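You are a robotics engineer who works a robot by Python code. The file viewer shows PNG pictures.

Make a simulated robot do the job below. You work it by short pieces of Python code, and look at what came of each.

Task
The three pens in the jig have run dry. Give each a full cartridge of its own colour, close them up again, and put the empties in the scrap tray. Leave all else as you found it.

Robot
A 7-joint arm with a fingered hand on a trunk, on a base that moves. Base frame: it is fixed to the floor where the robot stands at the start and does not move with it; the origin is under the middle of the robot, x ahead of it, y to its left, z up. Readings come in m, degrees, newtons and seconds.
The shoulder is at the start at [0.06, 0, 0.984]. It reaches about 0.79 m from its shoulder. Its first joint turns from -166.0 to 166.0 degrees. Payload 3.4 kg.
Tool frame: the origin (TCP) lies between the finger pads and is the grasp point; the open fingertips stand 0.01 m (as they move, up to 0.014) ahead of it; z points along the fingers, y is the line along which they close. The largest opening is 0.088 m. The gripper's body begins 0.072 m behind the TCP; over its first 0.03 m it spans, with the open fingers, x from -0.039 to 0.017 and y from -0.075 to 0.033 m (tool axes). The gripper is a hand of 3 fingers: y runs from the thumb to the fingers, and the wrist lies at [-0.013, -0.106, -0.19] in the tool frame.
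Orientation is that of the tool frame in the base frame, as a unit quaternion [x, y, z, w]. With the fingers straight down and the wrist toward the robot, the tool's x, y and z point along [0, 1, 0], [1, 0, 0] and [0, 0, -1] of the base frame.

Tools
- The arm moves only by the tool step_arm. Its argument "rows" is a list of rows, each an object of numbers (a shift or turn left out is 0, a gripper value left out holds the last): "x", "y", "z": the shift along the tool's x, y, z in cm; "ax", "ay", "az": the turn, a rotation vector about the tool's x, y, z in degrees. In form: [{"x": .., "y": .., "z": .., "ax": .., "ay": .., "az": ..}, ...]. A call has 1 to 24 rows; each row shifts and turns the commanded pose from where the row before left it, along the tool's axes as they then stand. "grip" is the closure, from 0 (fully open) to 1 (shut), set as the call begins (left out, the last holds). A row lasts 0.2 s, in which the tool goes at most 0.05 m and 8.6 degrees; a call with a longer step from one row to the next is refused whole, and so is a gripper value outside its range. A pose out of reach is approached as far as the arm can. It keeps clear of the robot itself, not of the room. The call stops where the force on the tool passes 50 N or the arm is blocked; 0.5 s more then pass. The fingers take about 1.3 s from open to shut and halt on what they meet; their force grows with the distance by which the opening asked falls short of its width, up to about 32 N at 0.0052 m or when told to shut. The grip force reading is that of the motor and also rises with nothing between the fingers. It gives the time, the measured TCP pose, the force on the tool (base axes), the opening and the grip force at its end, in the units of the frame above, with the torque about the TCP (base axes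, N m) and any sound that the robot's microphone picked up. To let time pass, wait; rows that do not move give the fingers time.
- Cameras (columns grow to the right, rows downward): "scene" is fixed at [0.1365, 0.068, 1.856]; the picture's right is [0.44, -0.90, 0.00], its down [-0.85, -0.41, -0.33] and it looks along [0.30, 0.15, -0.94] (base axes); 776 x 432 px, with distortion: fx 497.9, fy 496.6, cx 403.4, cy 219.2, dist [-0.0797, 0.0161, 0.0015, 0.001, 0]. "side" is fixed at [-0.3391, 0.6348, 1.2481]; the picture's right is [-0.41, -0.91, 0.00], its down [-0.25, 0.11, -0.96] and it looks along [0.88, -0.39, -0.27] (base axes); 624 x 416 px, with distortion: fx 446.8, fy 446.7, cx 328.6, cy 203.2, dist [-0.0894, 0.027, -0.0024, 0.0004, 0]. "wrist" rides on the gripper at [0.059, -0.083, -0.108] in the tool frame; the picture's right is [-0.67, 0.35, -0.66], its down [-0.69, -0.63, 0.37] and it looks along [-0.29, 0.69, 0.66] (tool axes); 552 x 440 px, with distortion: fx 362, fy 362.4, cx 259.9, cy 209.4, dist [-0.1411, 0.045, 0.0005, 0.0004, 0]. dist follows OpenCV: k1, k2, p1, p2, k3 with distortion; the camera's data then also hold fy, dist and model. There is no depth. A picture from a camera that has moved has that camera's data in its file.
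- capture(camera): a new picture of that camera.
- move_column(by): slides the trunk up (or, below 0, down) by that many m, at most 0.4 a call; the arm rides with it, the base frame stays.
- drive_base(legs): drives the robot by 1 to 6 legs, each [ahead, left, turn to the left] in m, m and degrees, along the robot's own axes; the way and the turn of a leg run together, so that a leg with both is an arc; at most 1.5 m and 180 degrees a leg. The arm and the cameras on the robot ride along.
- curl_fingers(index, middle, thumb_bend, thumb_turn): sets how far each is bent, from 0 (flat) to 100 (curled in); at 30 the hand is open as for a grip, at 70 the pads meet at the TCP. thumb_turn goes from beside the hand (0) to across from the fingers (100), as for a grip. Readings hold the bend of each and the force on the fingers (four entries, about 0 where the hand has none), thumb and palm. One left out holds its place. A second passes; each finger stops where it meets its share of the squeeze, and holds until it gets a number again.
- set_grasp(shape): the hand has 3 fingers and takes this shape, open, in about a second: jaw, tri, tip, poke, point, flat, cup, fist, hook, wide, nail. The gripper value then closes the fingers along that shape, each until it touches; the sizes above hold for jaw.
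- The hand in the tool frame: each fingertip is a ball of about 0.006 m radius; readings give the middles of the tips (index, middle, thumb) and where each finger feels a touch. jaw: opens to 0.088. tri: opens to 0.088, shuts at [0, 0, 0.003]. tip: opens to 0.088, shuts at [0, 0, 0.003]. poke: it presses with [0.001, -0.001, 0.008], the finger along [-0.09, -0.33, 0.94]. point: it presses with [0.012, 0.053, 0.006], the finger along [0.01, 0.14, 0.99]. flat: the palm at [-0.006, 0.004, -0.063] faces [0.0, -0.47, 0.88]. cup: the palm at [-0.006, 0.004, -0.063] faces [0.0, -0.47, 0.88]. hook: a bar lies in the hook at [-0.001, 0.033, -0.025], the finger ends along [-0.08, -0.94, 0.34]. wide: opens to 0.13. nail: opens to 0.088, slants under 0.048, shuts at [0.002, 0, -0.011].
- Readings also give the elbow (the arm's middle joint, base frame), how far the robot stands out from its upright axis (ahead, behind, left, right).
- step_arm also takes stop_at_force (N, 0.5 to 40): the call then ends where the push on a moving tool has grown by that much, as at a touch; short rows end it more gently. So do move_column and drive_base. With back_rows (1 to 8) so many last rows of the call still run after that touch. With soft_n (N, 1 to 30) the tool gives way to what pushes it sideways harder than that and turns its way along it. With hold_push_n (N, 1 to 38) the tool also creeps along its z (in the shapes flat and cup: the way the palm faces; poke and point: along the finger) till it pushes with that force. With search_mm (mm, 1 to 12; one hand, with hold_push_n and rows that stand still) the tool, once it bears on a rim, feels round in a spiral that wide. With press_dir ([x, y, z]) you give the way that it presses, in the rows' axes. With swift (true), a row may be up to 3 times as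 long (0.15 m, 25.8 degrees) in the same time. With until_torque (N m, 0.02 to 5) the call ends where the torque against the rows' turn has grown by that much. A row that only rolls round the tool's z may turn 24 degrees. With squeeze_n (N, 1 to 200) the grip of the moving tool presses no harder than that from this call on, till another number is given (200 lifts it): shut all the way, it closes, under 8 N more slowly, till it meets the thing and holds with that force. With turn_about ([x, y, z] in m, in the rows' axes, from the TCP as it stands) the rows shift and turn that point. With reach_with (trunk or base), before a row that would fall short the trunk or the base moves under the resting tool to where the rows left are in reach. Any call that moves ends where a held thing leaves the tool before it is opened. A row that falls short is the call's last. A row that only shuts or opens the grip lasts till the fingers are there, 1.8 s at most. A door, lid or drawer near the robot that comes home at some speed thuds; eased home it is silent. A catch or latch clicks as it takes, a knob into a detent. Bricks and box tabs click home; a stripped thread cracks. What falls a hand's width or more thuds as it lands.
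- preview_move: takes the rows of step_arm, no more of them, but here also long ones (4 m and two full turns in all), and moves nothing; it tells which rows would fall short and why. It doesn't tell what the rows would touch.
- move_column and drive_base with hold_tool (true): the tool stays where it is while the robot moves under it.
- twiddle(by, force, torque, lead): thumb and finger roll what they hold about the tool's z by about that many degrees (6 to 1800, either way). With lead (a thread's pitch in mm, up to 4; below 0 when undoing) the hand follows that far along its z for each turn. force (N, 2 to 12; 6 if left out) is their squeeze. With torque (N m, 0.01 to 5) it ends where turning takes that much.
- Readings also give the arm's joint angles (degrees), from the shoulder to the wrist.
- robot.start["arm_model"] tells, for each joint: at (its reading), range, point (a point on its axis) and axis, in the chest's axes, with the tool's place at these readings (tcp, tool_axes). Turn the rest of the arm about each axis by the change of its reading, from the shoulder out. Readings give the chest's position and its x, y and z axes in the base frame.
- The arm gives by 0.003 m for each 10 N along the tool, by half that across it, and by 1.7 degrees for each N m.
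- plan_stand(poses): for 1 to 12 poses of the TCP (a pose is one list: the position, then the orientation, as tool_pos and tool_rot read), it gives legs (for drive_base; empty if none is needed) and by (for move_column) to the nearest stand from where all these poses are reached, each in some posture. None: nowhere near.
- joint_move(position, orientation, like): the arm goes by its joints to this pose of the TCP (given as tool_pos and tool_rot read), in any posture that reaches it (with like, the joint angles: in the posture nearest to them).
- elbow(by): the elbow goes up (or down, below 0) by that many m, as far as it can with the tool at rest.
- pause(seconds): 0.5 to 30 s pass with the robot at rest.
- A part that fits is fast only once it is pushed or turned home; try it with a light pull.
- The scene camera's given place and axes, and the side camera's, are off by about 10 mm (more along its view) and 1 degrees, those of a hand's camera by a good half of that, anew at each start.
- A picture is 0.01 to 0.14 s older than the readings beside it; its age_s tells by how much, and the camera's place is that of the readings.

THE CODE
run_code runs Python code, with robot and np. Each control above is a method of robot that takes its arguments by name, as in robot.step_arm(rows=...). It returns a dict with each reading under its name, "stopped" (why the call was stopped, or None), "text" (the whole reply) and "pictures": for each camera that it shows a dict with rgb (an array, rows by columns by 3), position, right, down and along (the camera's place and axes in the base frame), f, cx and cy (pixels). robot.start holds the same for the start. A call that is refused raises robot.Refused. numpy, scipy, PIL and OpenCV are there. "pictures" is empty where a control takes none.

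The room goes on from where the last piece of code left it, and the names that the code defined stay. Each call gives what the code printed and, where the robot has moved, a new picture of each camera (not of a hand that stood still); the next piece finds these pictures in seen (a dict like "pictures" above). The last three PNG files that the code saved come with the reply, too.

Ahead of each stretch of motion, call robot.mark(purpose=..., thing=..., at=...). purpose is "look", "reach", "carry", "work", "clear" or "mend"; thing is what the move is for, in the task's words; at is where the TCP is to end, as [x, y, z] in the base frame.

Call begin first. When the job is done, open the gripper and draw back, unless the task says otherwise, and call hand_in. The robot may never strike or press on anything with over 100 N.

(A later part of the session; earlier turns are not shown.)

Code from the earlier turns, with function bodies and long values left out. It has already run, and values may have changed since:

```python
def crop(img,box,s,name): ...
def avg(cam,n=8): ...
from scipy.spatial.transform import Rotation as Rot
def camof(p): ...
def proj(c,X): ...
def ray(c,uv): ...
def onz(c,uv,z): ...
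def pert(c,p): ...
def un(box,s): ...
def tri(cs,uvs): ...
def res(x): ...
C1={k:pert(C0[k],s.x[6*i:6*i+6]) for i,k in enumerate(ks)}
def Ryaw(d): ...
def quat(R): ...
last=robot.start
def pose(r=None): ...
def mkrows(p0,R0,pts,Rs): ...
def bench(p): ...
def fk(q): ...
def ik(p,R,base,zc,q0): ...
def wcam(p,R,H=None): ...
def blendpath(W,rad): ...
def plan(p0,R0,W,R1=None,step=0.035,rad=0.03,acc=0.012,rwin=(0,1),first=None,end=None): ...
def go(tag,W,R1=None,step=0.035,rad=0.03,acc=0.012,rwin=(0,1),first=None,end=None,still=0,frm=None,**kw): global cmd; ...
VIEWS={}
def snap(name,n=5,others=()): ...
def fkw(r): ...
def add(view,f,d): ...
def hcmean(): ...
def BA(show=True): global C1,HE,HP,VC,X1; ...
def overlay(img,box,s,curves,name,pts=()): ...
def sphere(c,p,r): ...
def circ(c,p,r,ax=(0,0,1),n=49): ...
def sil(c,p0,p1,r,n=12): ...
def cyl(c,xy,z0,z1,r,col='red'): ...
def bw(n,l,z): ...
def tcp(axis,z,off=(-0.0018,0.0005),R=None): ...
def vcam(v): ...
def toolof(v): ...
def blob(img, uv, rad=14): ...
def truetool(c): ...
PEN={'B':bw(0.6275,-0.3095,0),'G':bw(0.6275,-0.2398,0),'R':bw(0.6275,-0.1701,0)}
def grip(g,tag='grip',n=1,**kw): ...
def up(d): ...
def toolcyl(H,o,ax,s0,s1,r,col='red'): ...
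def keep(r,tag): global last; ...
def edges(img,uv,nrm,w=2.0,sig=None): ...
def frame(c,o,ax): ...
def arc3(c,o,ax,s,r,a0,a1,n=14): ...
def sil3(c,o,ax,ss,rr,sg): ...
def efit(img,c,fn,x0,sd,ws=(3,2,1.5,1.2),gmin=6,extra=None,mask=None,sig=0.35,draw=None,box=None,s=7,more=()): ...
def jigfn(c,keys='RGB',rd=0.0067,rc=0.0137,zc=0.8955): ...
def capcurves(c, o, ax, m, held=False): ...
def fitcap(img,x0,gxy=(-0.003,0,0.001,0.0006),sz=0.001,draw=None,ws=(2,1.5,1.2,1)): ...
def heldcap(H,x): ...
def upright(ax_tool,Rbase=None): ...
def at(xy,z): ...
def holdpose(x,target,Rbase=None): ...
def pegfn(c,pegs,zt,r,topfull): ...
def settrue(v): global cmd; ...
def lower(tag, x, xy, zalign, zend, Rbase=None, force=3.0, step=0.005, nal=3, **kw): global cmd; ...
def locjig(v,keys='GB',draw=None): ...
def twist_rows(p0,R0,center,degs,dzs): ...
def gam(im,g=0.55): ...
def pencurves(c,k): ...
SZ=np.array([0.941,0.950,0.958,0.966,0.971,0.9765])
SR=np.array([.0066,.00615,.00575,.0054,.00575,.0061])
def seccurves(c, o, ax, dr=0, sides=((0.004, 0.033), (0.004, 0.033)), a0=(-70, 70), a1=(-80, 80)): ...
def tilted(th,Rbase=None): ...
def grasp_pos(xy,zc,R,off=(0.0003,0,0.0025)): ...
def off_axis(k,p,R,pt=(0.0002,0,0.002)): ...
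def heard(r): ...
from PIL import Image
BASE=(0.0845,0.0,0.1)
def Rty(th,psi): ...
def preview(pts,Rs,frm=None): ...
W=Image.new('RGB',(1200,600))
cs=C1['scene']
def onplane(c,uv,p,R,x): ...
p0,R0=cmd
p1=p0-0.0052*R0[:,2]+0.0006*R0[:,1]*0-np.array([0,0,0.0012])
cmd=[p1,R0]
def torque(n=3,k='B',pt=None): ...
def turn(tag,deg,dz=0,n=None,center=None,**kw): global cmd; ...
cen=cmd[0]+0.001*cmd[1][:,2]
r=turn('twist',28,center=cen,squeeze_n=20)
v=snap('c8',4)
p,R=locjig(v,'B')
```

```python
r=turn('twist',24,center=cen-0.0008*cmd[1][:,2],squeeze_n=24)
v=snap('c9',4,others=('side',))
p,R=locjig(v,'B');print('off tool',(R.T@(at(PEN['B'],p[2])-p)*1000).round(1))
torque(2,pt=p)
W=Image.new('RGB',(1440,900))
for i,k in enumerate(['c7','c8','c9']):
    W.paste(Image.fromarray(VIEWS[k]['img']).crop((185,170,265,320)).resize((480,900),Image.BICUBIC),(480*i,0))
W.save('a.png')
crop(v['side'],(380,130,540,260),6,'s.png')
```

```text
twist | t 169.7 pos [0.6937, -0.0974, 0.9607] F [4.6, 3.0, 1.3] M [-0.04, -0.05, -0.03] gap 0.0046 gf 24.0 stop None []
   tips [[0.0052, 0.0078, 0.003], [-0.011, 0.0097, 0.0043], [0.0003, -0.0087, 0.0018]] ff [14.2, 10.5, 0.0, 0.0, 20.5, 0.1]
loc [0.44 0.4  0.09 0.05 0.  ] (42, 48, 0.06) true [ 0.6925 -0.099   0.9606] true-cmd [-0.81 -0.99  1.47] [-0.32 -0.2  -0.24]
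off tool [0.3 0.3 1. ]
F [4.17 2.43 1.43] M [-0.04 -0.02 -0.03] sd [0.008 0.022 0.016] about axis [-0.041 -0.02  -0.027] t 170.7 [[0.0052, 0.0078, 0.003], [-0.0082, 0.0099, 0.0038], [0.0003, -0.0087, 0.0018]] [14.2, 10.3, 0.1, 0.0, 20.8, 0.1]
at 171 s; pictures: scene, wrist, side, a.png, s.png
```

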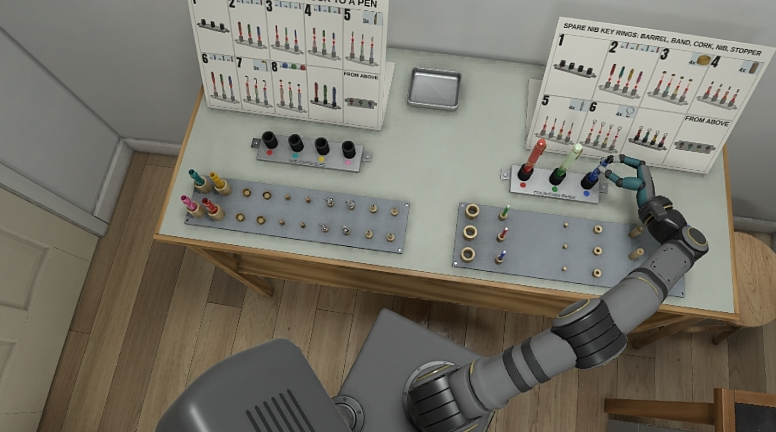

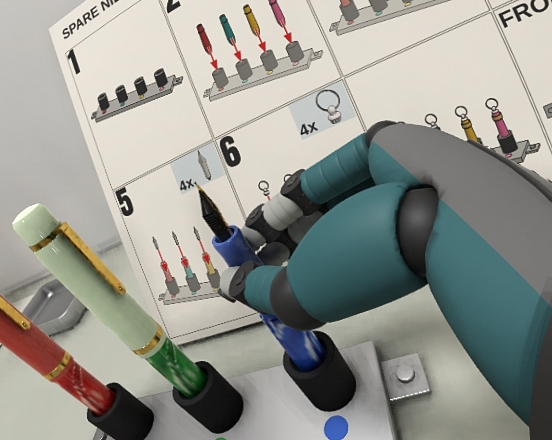

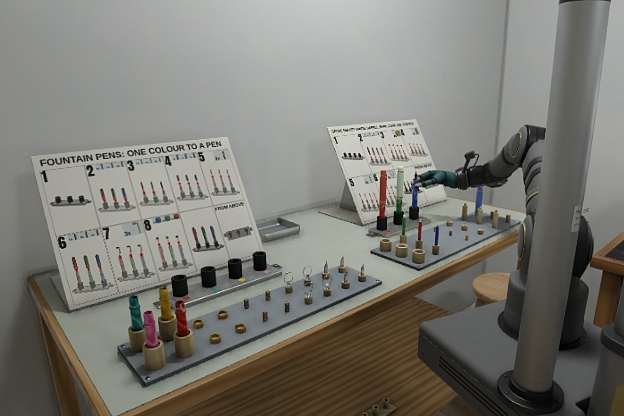

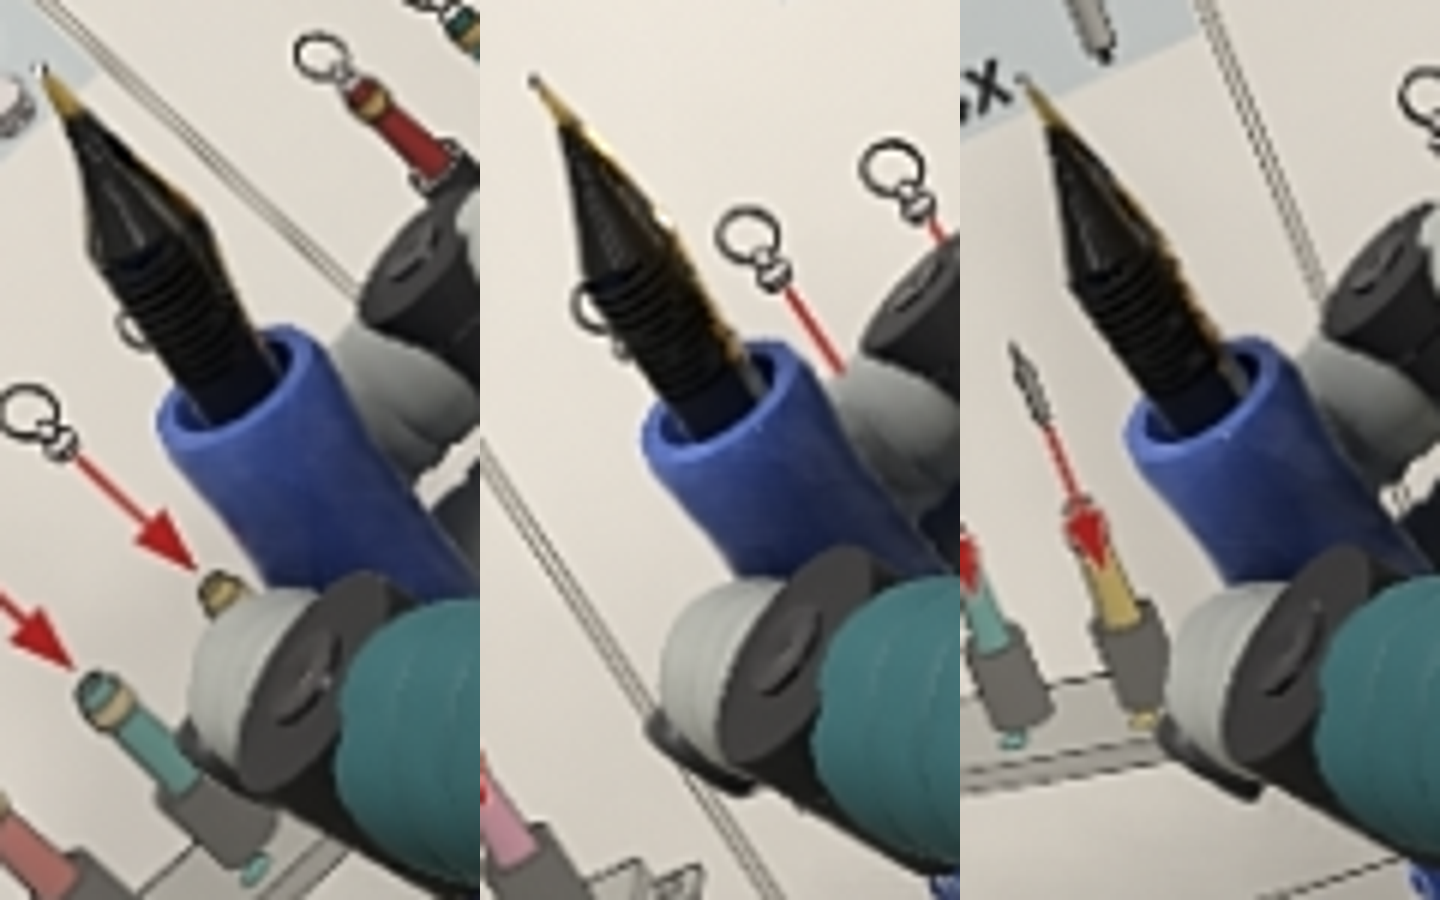

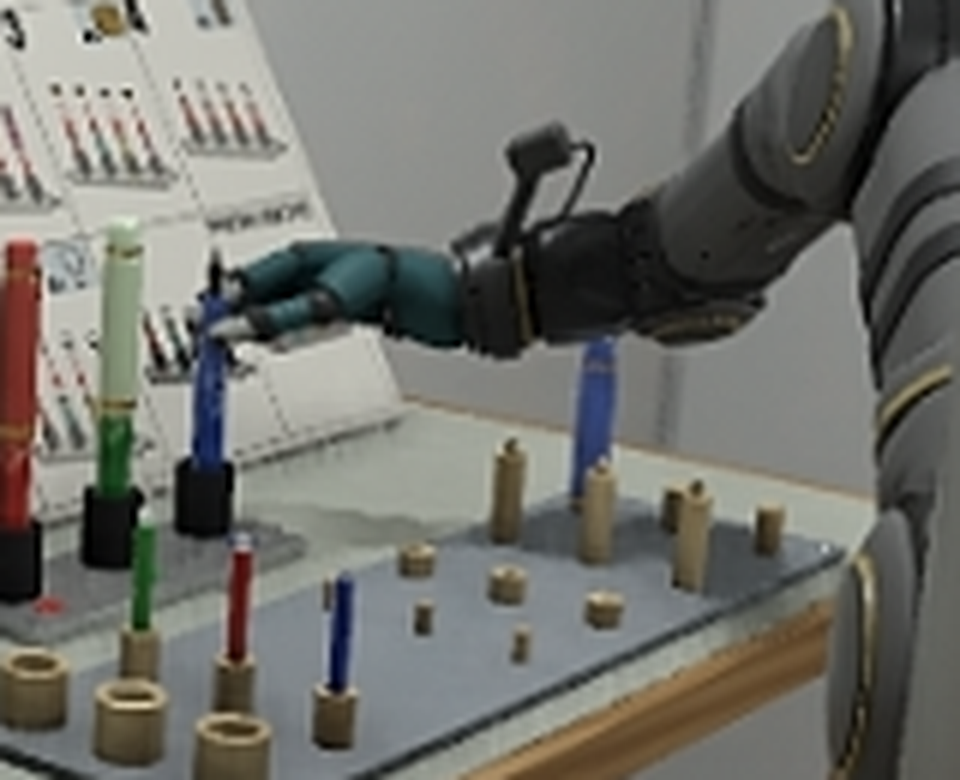

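```python
q0=np.array([14.2,33.7,-7.4,65.7,34.6,56.1,-49.3])
for k in 'BGR':
  for th in (10,):
    for seq in (range(0,100,10),range(0,-190,-10)):
        q=q0.copy();out=[]
        for psi in seq:
            R=Rty(th,psi);p=at(PEN[k],0.968)
            q,e=ik(p,R,BASE,0.982,q if q[3]>30 else q0)
            out.append(f"{psi}:{e:.0f} {q.round(0).astype(int).tolist()}")
        print(k,th,'\n  '.join(out[::2]))
```

```text
B 10 0:0 [17, 36, -6, 64, 38, 60, -50]
  20:0 [21, 49, -2, 42, 38, 79, -62]
  40:17 [23, 66, 9, 14, 30, 98, -69]
  60:47 [25, 67, 36, 14, 5, 105, -82]
  80:73 [24, 69, 48, 14, -10, 113, -97]
B 10 0:0 [17, 36, -6, 64, 38, 60, -50]
  -20:0 [9, 28, -12, 76, 34, 46, -30]
  -40:0 [-5, 25, -24, 83, 22, 37, -1]
  -60:0 [-21, 28, -40, 83, 9, 38, 31]
  -80:0 [-31, 36, -52, 78, 4, 47, 56]
  -100:0 [-31, 46, -57, 66, 5, 63, 76]
  -120:0 [-24, 56, -57, 47, 8, 83, 92]
  -140:12 [-8, 68, -50, 14, 8, 108, 111]
  -160:43 [-6, 67, -38, 16, 0, 115, 129]
  -180:74 [-1, 60, -11, 27, 164, -115, -27]
G 10 0:0 [10, 26, -5, 80, 37, 52, -46]
  20:0 [16, 35, -1, 66, 38, 68, -62]
  40:0 [17, 48, 3, 44, 36, 86, -72]
  60:14 [16, 66, 8, 14, 31, 106, -79]
  80:42 [17, 67, 31, 14, 7, 113, -93]
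G 10 0:0 [10, 26, -5, 80, 37, 52, -46]
  -20:0 [1, 20, -12, 89, 28, 39, -22]
  -40:0 [-16, 18, -25, 92, 10, 33, 14]
  -60:0 [-32, 21, -39, 91, -6, 38, 48]
  -80:0 [-40, 29, -47, 85, -10, 49, 72]
  -100:0 [-40, 39, -50, 73, -8, 65, 88]
  -120:0 [-33, 49, -50, 56, -2, 84, 102]
  -140:0 [-16, 66, -47, 17, 5, 112, 116]
  -160:32 [-12, 60, -18, 26, 164, -115, -41]
  -180:64 [-7, 55, -7, 35, 164, -115, -19]
R 10 0:0 [3, 18, -3, 90, 34, 44, -39]
  20:0 [9, 26, 1, 79, 38, 59, -58]
  40:0 [12, 36, 5, 64, 36, 76, -71]
  60:0 [11, 50, 7, 41, 33, 94, -80]
  80:15 [8, 66, 8, 14, 30, 113, -89]
R 10 0:0 [3, 18, -3, 90, 34, 44, -39]
  -20:0 [-8, 13, -10, 97, 18, 34, -8]
  -40:0 [-24, 13, -21, 99, -6, 32, 34]
  -60:0 [-35, 16, -30, 96, -22, 41, 67]
  -80:0 [-41, 23, -34, 88, -25, 55, 88]
  -100:0 [-41, 32, -36, 76, -20, 71, 102]
  -120:0 [-36, 43, -36, 59, -14, 88, 113]
  -140:0 [-26, 58, -35, 32, -6, 110, 125]
  -160:31 [-19, 55, -15, 35, 164, -115, -32]
  -180:61 [-11, 51, 0, 41, 164, -115, -9]
at 171 s; pictures: none, as the robot has not moved
```

```python
ZG=0.968
def secpose(k,psi,th=10,z=ZG,off=(0,0,0.0028)):
    R=Rty(th,psi);return grasp_pos(PEN[k],z,R,off),R
def swing(tag,k,psis,ths,zs,offs=None,d=np.zeros(3),**kw):
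    global cmd
    P=[secpose(k,a,b,c) for a,b,c in zip(psis,ths,zs)]
    pts=[x[0]+d for x in P];Rs=[x[1] for x in P]
    if offs is not None: pts=[a+b for a,b in zip(pts,offs)]
    r=keep(robot.step_arm(rows=mkrows(cmd[0],cmd[1],pts,Rs),**kw),tag);cmd=[pts[-1],Rs[-1]]
    p,R=pose(r);print('   err',((p-cmd[0])*1000).round(1),np.degrees(Rot.from_matrix(R@cmd[1].T).as_rotvec()).round(1),'q',r['joint angles'],'tips',[r['fingertips'][i] for i in(0,2)],'ff',r['finger forces'])
    if r['stopped']: cmd=[p,R]
    return r
robot.mark(purpose='reach',thing='blue pen section',at=secpose('B',-115)[0].round(4).tolist())
p0,R0=cmd
r=keep(robot.step_arm(rows=[dict(x=0)],grip=0.5),'open')
n=7;u=np.linspace(0,1,n+1)[1:]
r=swing('upright','B',-20-12*u,75-47*u,0.960+0.008*u,offs=[-0.004*np.sin(np.pi*a*.8)*np.array([R0[0,2],R0[1,2],0]) for a in u])
r=keep(robot.set_grasp(shape='tip'),'tip')
v=snap('c10',3)
crop(v['img'],(0,0,552,440),2,'w.png')
```

```text
open | t 173.1 pos [0.6938, -0.0973, 0.961] F [0.0, 1.1, 0.7] M [-0.01, -0.01, 0.03] gap 0.0428 gf 0.1 stop None ['mean force: [0.28, -0.02, -0.52]']
upright | t 175.0 pos [0.6914, -0.1016, 0.9716] F [0.8, -0.9, 0.2] M [0.01, 0.0, -0.01] gap 0.0429 gf 0.2 stop None []
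   err [-1.  -0.   1.1] [ 0.1 -0.   0.1] q [20.4, 27.3, -3.2, 81.2, 44.8, 43.6, -25.0] tips [[0.0049, 0.0277, 0.0031], [0.0009, -0.0285, 0.0019]] ff [0.0, 0.0, 0.0, 0.0, 0.0, 0.0]
tip | t 175.9 pos [0.6914, -0.1013, 0.9717] F [0.6, 0.2, -0.9] M [0.0, -0.03, 0.0] gap 0.0796 gf 0.0 stop None []
at 177 s; pictures: scene, wrist, side, w.png
```

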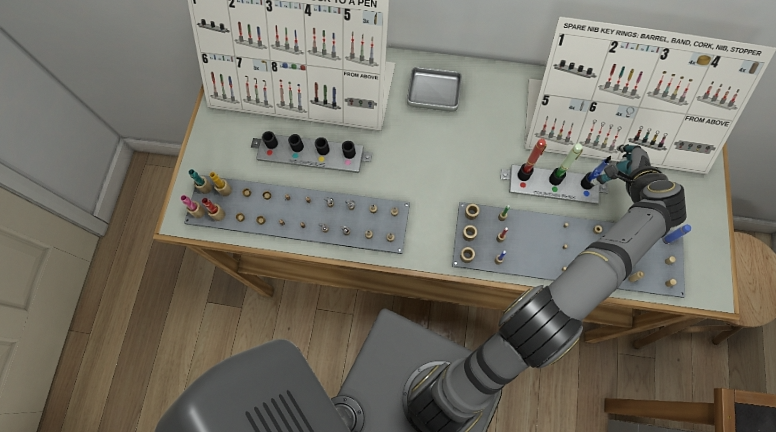

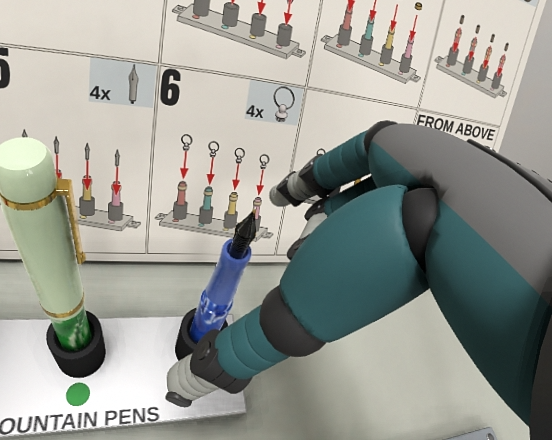

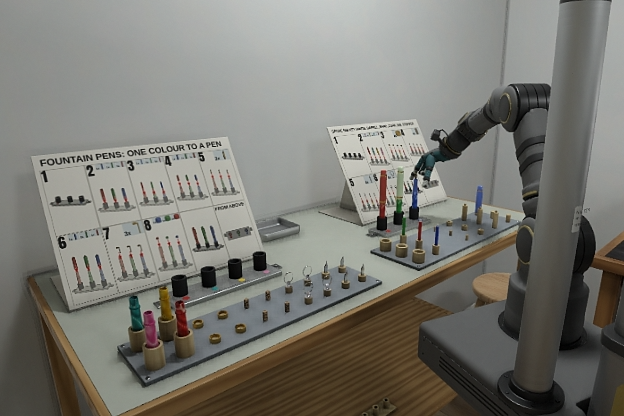

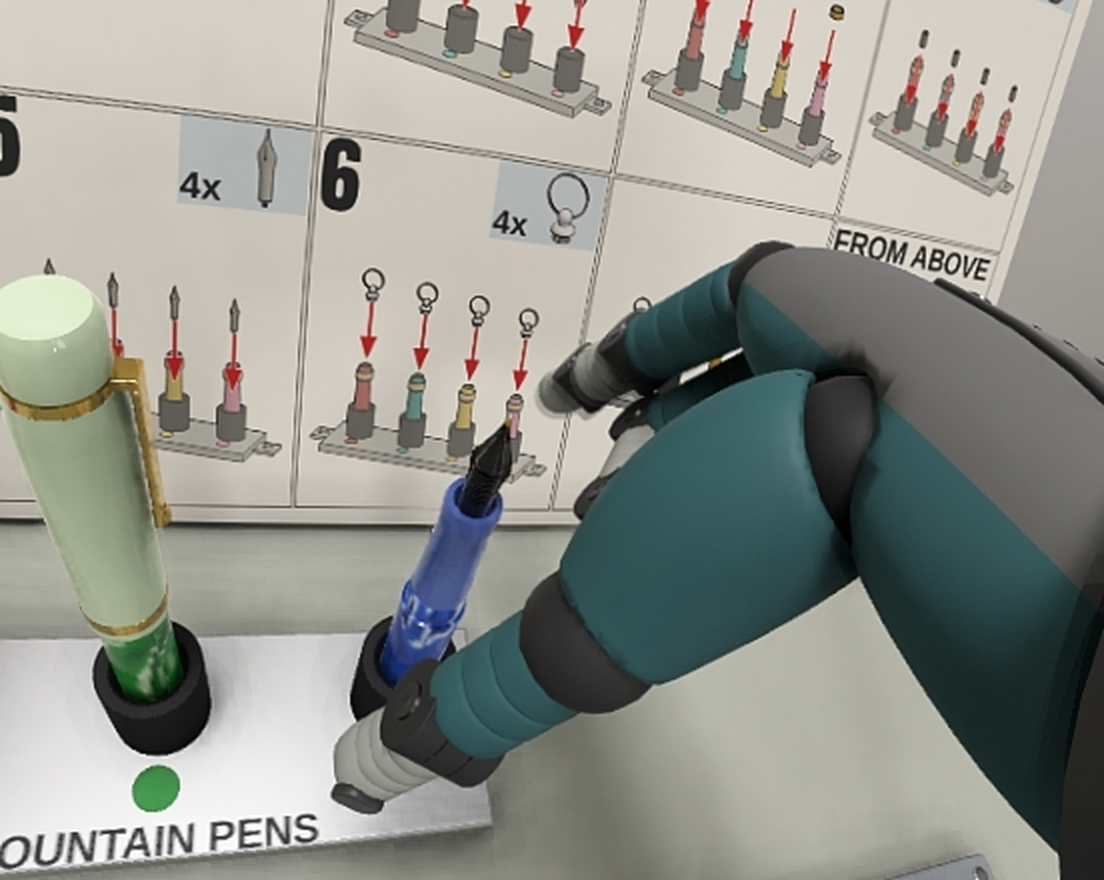

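```python
n=11;u=np.linspace(0,1,n+1)[1:]
o0=cmd[0]-secpose('B',-32,28,0.968)[0]
r=swing('wind','B',-32-83*u,28-18*u,np.full(n,ZG),offs=[o0*(1-a) for a in u],d=np.array([0.001,0.0008,-0.0005]),grip=0.68)
v=snap('c11',3)
for ks in ('B',):
    p,R=locjig(v,ks,draw='a.png');print('off tool',(R.T@(at(PEN['B'],ZG)-p)*1000).round(1))
crop(v['img'],(0,0,552,440),2,'w.png')
```

```text
wind | t 182.8 pos [0.6912, -0.0977, 0.9703] F [0.2, 0.1, -0.1] M [-0.01, 0.02, 0.01] gap 0.0264 gf 0.0 stop None []
   err [-2.1 -0.5  0. ] [-0.1 -0.2  0.1] q [-24.2, 50.4, -49.9, 53.0, -0.5, 77.3, 91.2] tips [[-0.0008, 0.02, 0.0048], [0.0, -0.0197, 0.0015]] ff [0.1, 0.0, 0.0, 0.0, 0.1, 0.1]
loc [1.35 0.11 0.25 0.08 0.07] (44, 48, 0.1) true [ 0.6916 -0.0986  0.9715] true-cmd [-1.71 -1.43  1.24] [-0.11 -0.07  0.2 ]
off tool [ 0.5 -0.7  3.6]
at 183 s; pictures: scene, wrist, side, a.png, w.png
```

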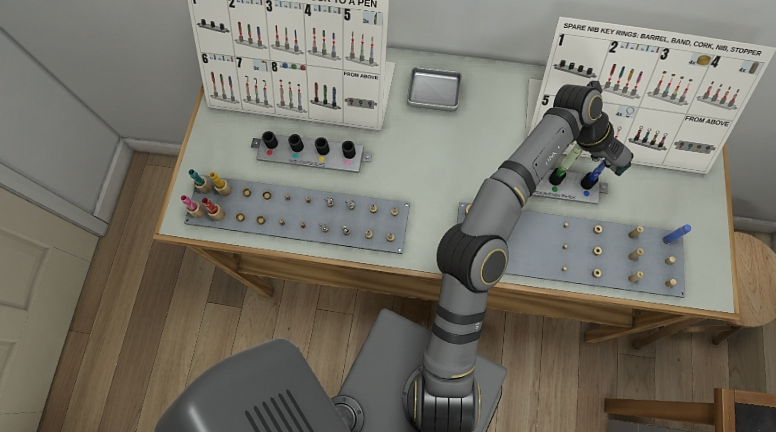

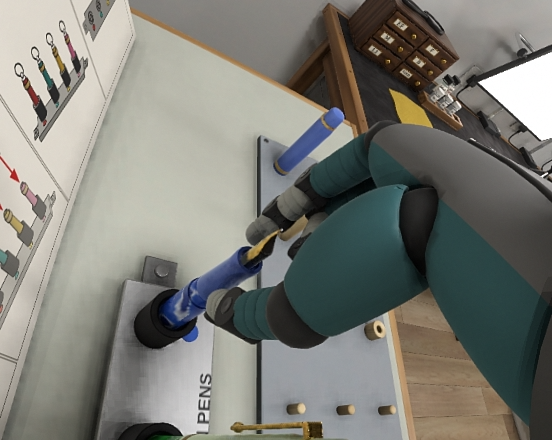

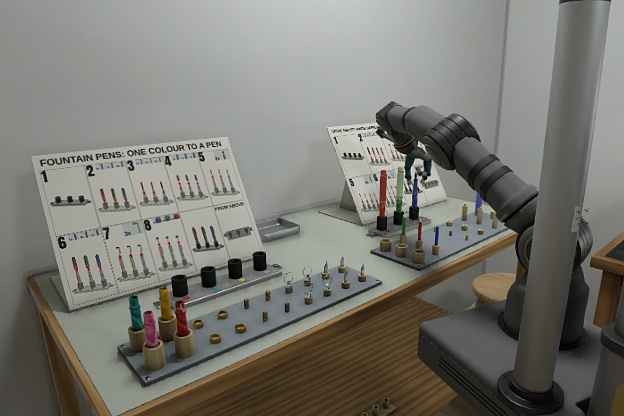

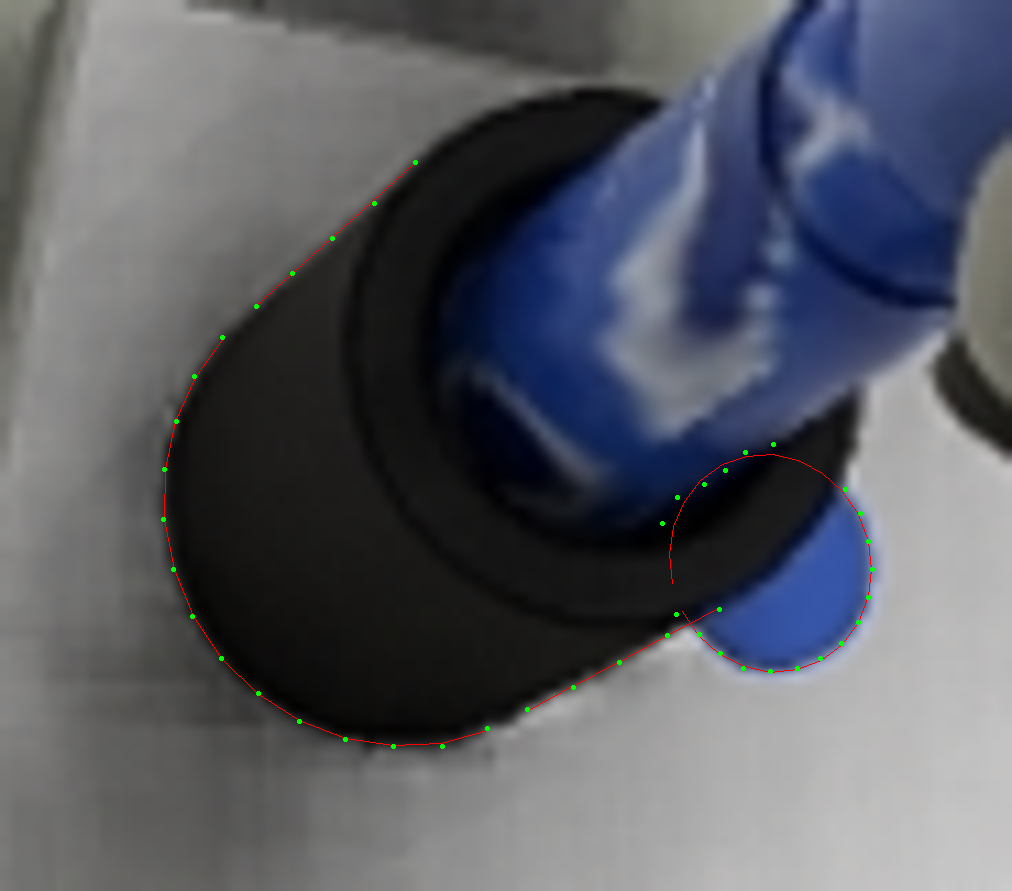

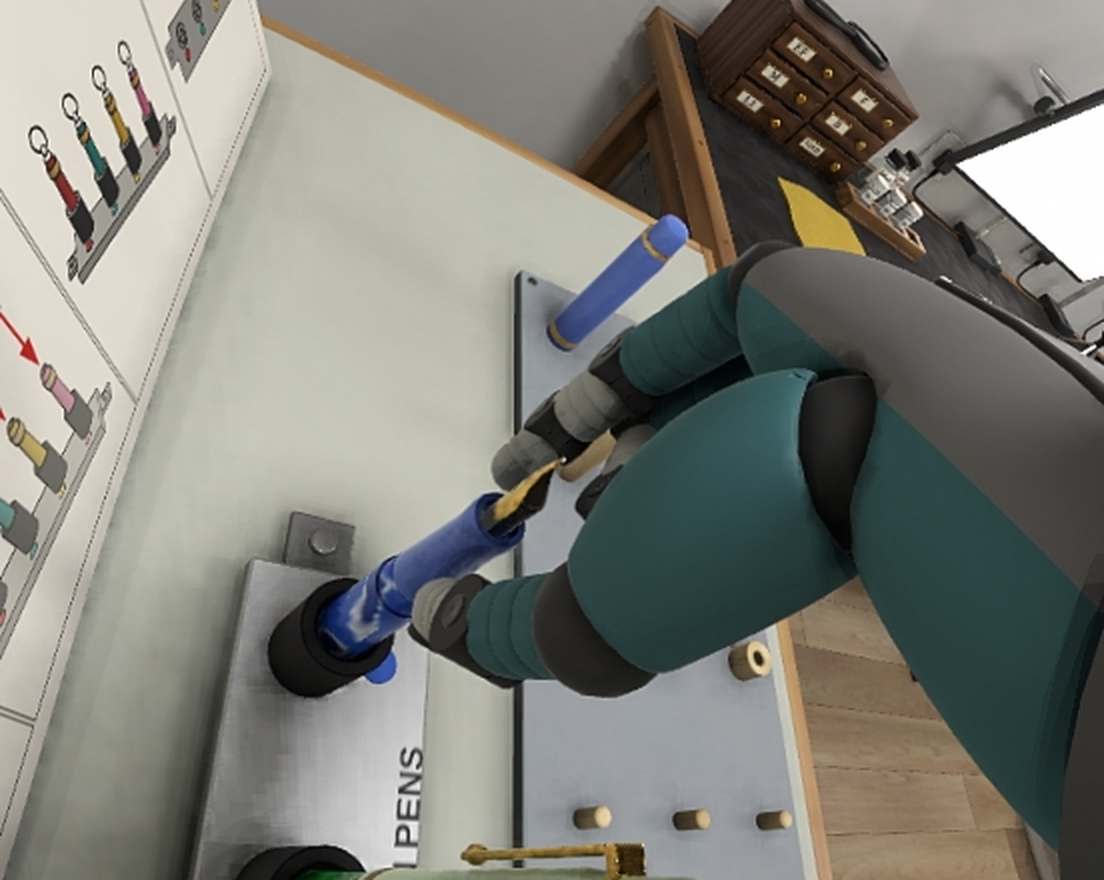

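```python
robot.mark(purpose='work',thing='blue pen section',at=secpose('B',15)[0].round(4).tolist())
D0=np.array([0.001,0.0008,-0.0005])
r=grip(1,n=1,squeeze_n=9)
v=snap('c12',2)
n=16;u=np.linspace(0,1,n+1)[1:]
r=swing('stroke1','B',-115+130*u,np.full(n,10),ZG+0.001*u,d=D0)
v=snap('c13',3)
p,R=locjig(v,'GB');print('off tool',(R.T@(at(PEN['B'],ZG)-p)*1000).round(1))
def strip(keys,box=(190,200,310,320),s=4,name='a.png'):
    w,h=(box[2]-box[0])*s,(box[3]-box[1])*s
    W=Image.new('RGB',(w*len(keys),h))
    for i,k in enumerate(keys): W.paste(Image.fromarray(VIEWS[k]['img']).crop(box).resize((w,h),Image.BICUBIC),(w*i,0))
    W.save(name)
strip(['c12','c13'],box=(150,200,310,340),s=5)
```

```text
grip | t 184.5 pos [0.6912, -0.0977, 0.9704] F [0.1, -0.5, 0.2] M [0.0, 0.02, 0.01] gap 0.0042 gf 9.1 stop None ['mean force: [0.01, -0.57, 0.17]']
   tips [[0.0005, 0.0073, 0.0043], [-0.0073, -0.004, -0.0451], [0.0003, -0.0107, 0.0032]] ff [9.5, 0.1, 0.1, 0.0, 9.0, 0.0]
stroke1 | t 188.2 pos [0.6945, -0.0979, 0.972] F [4.7, 1.7, -1.5] M [0.01, -0.02, -0.01] gap 0.0043 gf 8.9 stop None []
   err [ 0.5 -0.3  0.7] [-0.1 -0.  -0. ] q [24.2, 45.9, 4.7, 47.3, 33.0, 73.3, -57.1] tips [[0.0011, 0.009, 0.0039], [-0.0009, -0.0109, 0.0018]] ff [11.8, 0.0, 0.0, 0.1, 6.5, 0.1]
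loc [ 0.17  1.25 -0.6   0.01  0.  ] (96, 96, 0.06) true [ 0.6936 -0.1003  0.9726] true-cmd [-0.45 -2.64  1.38] [ 0.01 -0.18  0.1 ]
off tool [1.5 0.5 5. ]
at 188 s; pictures: scene, wrist, side, a.png
```

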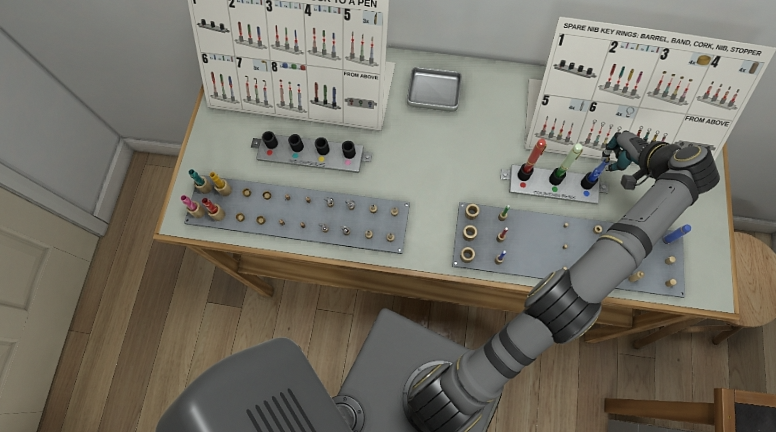

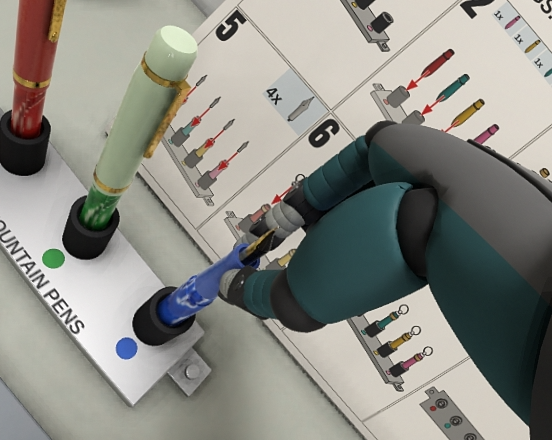

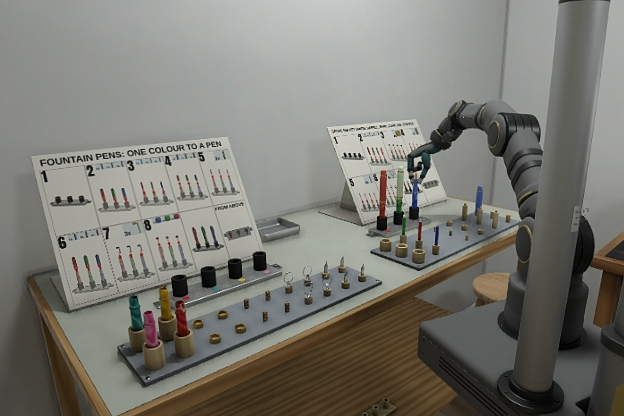

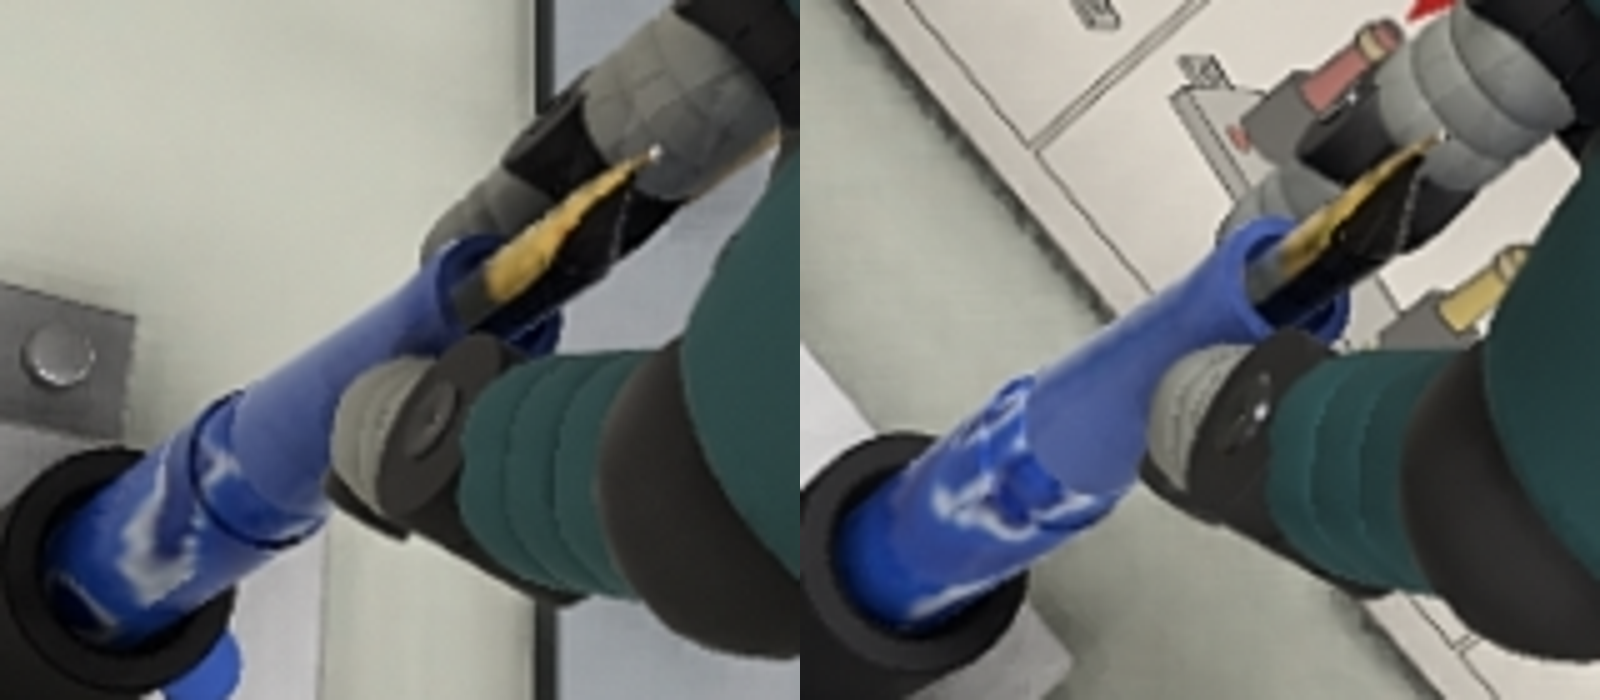

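```python
print(SZ,SR)
def secfn(c,sides=((0.002,0.034),(0.002,0.012)),foot=(-70,70),rim=(-85,-10),far=None,inner=(-80,10)):
    def fn(x):
        o=x[:3];ax=np.array([x[3],x[4],1.]) if c is not HE else np.array([x[3],x[4],-1.])
        out=[]
        if foot: out.append(arc3(c,o,ax,0,.0066,*foot))
        if inner: out.append(arc3(c,o,ax,0.0357,.0042,*inner,n=10))
        if far: out.append(arc3(c,o,ax,0.0352,.0060,*far,n=10))
        for sg,sd in zip((-1,1),sides):
            if sd is None: continue
            ss=np.linspace(sd[0],sd[1],max(3,int((sd[1]-sd[0])/0.0015)));out.append(sil3(c,o,ax,ss,np.interp(ss,SZ-0.941,SR)+x[5],sg))
        return out
    return fn
for k,ks in (('c3','GB'),('c10','GB'),('c11','B'),('c13','GB')):
    v=VIEWS[k]
    if 'true' not in v: locjig(v,ks)
    c=v['true']
    x,err,q=efit(v['img'],c,secfn(c,far=(95,130)),[*PEN['B'],0.9415,0,0,0],[.001,.001,.001,.01,.01,.0002],draw=f'f_{k}.png')
    print(k,((x[:3]-at(PEN['B'],0.941))*1000).round(2),np.degrees(x[3:5]).round(2),round(x[5]*1000,2),(err[:3]*1000).round(2),q)
```

```text
[0.941  0.95   0.958  0.966  0.971  0.9765] [0.0066 0.0062 0.0057 0.0054 0.0057 0.0061]
Traceback (most recent call last):
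  File "code90", line 18, in <module>
    x,err,q=efit(v['img'],c,secfn(c,far=(95,130)),[*PEN['B'],0.9415,0,0,0],[.001,.001,.001,.01,.01,.0002],draw=f'f_{k}.png')
            ~~~~^^^^^^^^^^^^^^^^^^^^^^^^^^^^^^^^^^^^^^^^^^^^^^^^^^^^^^^^^^^^^^^^^^^^^^^^^^^^^^^^^^^^^^^^^^^^^^^^^^^^^^^^^^^^
  File "code20", line 34, in efit
    sol=least_squares(f,(x-x0)/sd);x=x0+sol.x*sd
                        ~~~~~~^~~
ValueError: operands could not be broadcast together with shapes (7,) (6,)
at 188 s; pictures: none, as the robot has not moved
```

```python
for k,ks in (('c3','GB'),('c10','GB'),('c11','B'),('c13','GB')):
    v=VIEWS[k]
    if 'true' not in v: locjig(v,ks)
    c=v['true']
    x,err,q=efit(v['img'],c,secfn(c,far=(95,130)),[*PEN['B'][:2],0.9415,0,0,0],[.001,.001,.001,.01,.01,.0002],draw=f'f_{k}.png')
    print(k,((x[:3]-at(PEN['B'],0.941))*1000).round(2),np.degrees(x[3:5]).round(2),round(x[5]*1000,2),(err[:3]*1000).round(2),q)
```

```text
c3 [-0.3  -0.19  0.83] [ 0.36 -0.06] 0.1 [0.23 0.11 0.32] (61, 61, 0.2)
loc [-0.32  1.3   0.89  0.02 -0.  ] (82, 96, 0.12) true [ 0.6905 -0.1032  0.9724] true-cmd [-1.9  -1.66  1.93] [-0.03  0.    0.16]
c10 [-0.19 -0.04 -0.18] [0.6 0.1] 0.09 [0.3  0.07 0.57] (61, 61, 0.17)
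c11 [0.37 0.77 0.5 ] [-0.28 -0.02] 0.05 [0.16 0.28 0.54] (59, 61, 0.14)
c13 [-0.58 -0.38  0.38] [0.26 0.12] -0.05 [0.31 0.09 0.54] (60, 61, 0.22)
at 188 s; pictures: f_c10.png, f_c11.png, f_c13.png
```

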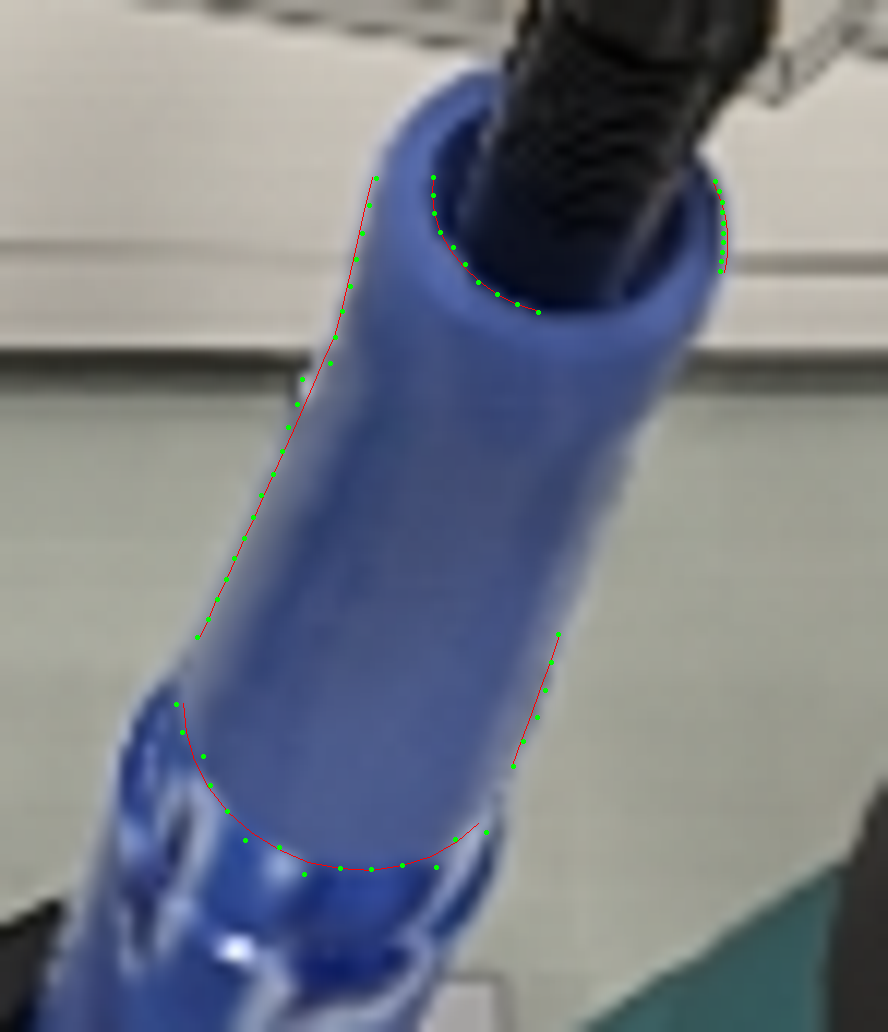

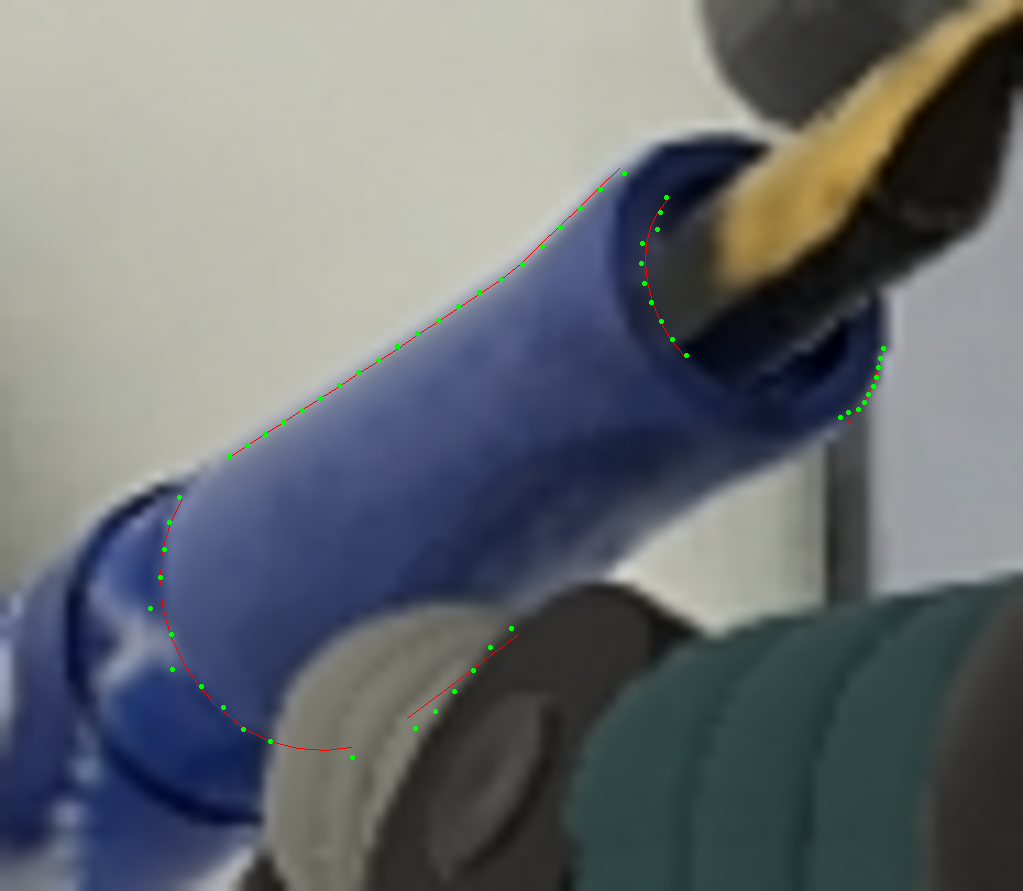

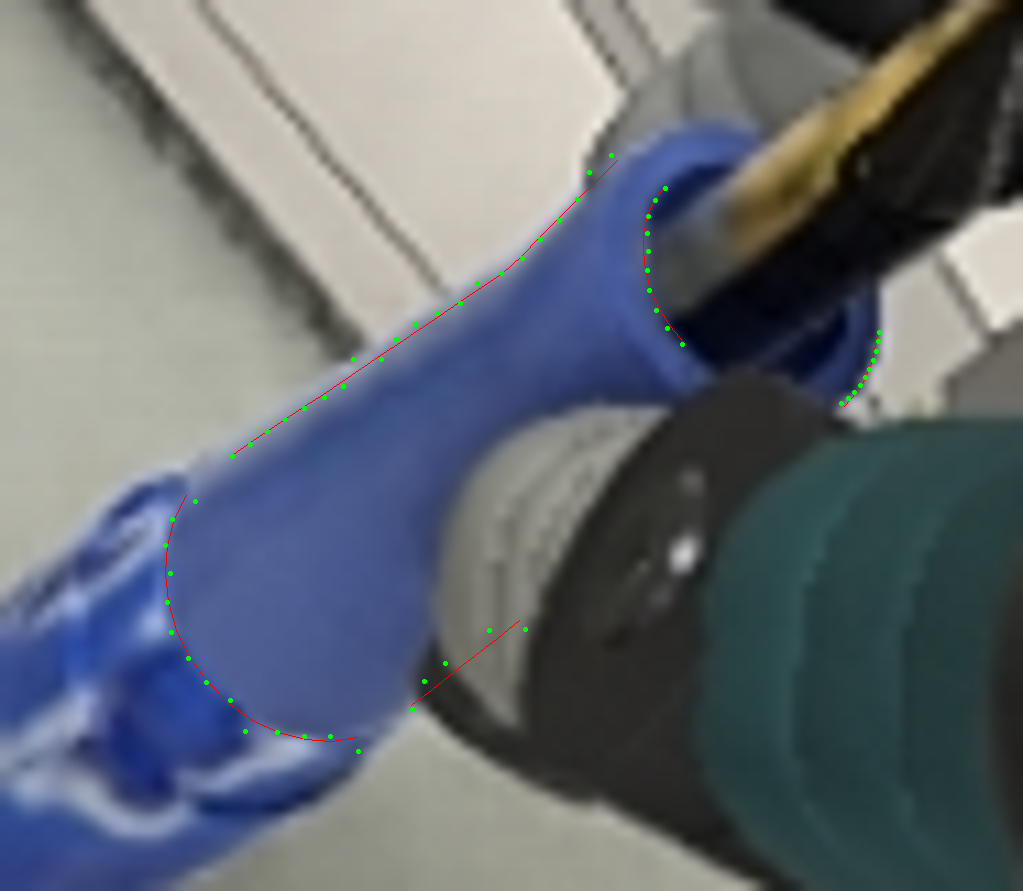

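```python
p0,R0=cmd
pts=[p0+[0.0008,0.0008,0.0015],p0+[0.0012,0.0012,0.0035]]
r=keep(robot.step_arm(rows=mkrows(p0,R0,pts,[R0]*2)+[dict(x=0)]*2),'try');cmd=[pts[-1],R0];print(r['finger forces'])
v=snap('c14',3)
p,R=locjig(v,'GB')
strip(['c13','c14'],box=(150,200,310,340),s=5)
```

```text
try | t 189.0 pos [0.6953, -0.0986, 0.9737] F [4.6, -0.1, -6.9] M [0.01, -0.01, 0.0] gap 0.0037 gf 8.7 stop None ['mean force: [3.66, 0.18, -6.23]']
[10.0, 0.0, 0.0, 0.0, 6.0, 0.1]
loc [ 1.12  1.24 -1.11  0.02  0.  ] (96, 96, 0.07) true [ 0.6937 -0.0998  0.974 ] true-cmd [-1.51 -3.33 -0.75] [ 0.02 -0.08  0.15]
at 189 s; pictures: scene, wrist, side, a.png
```

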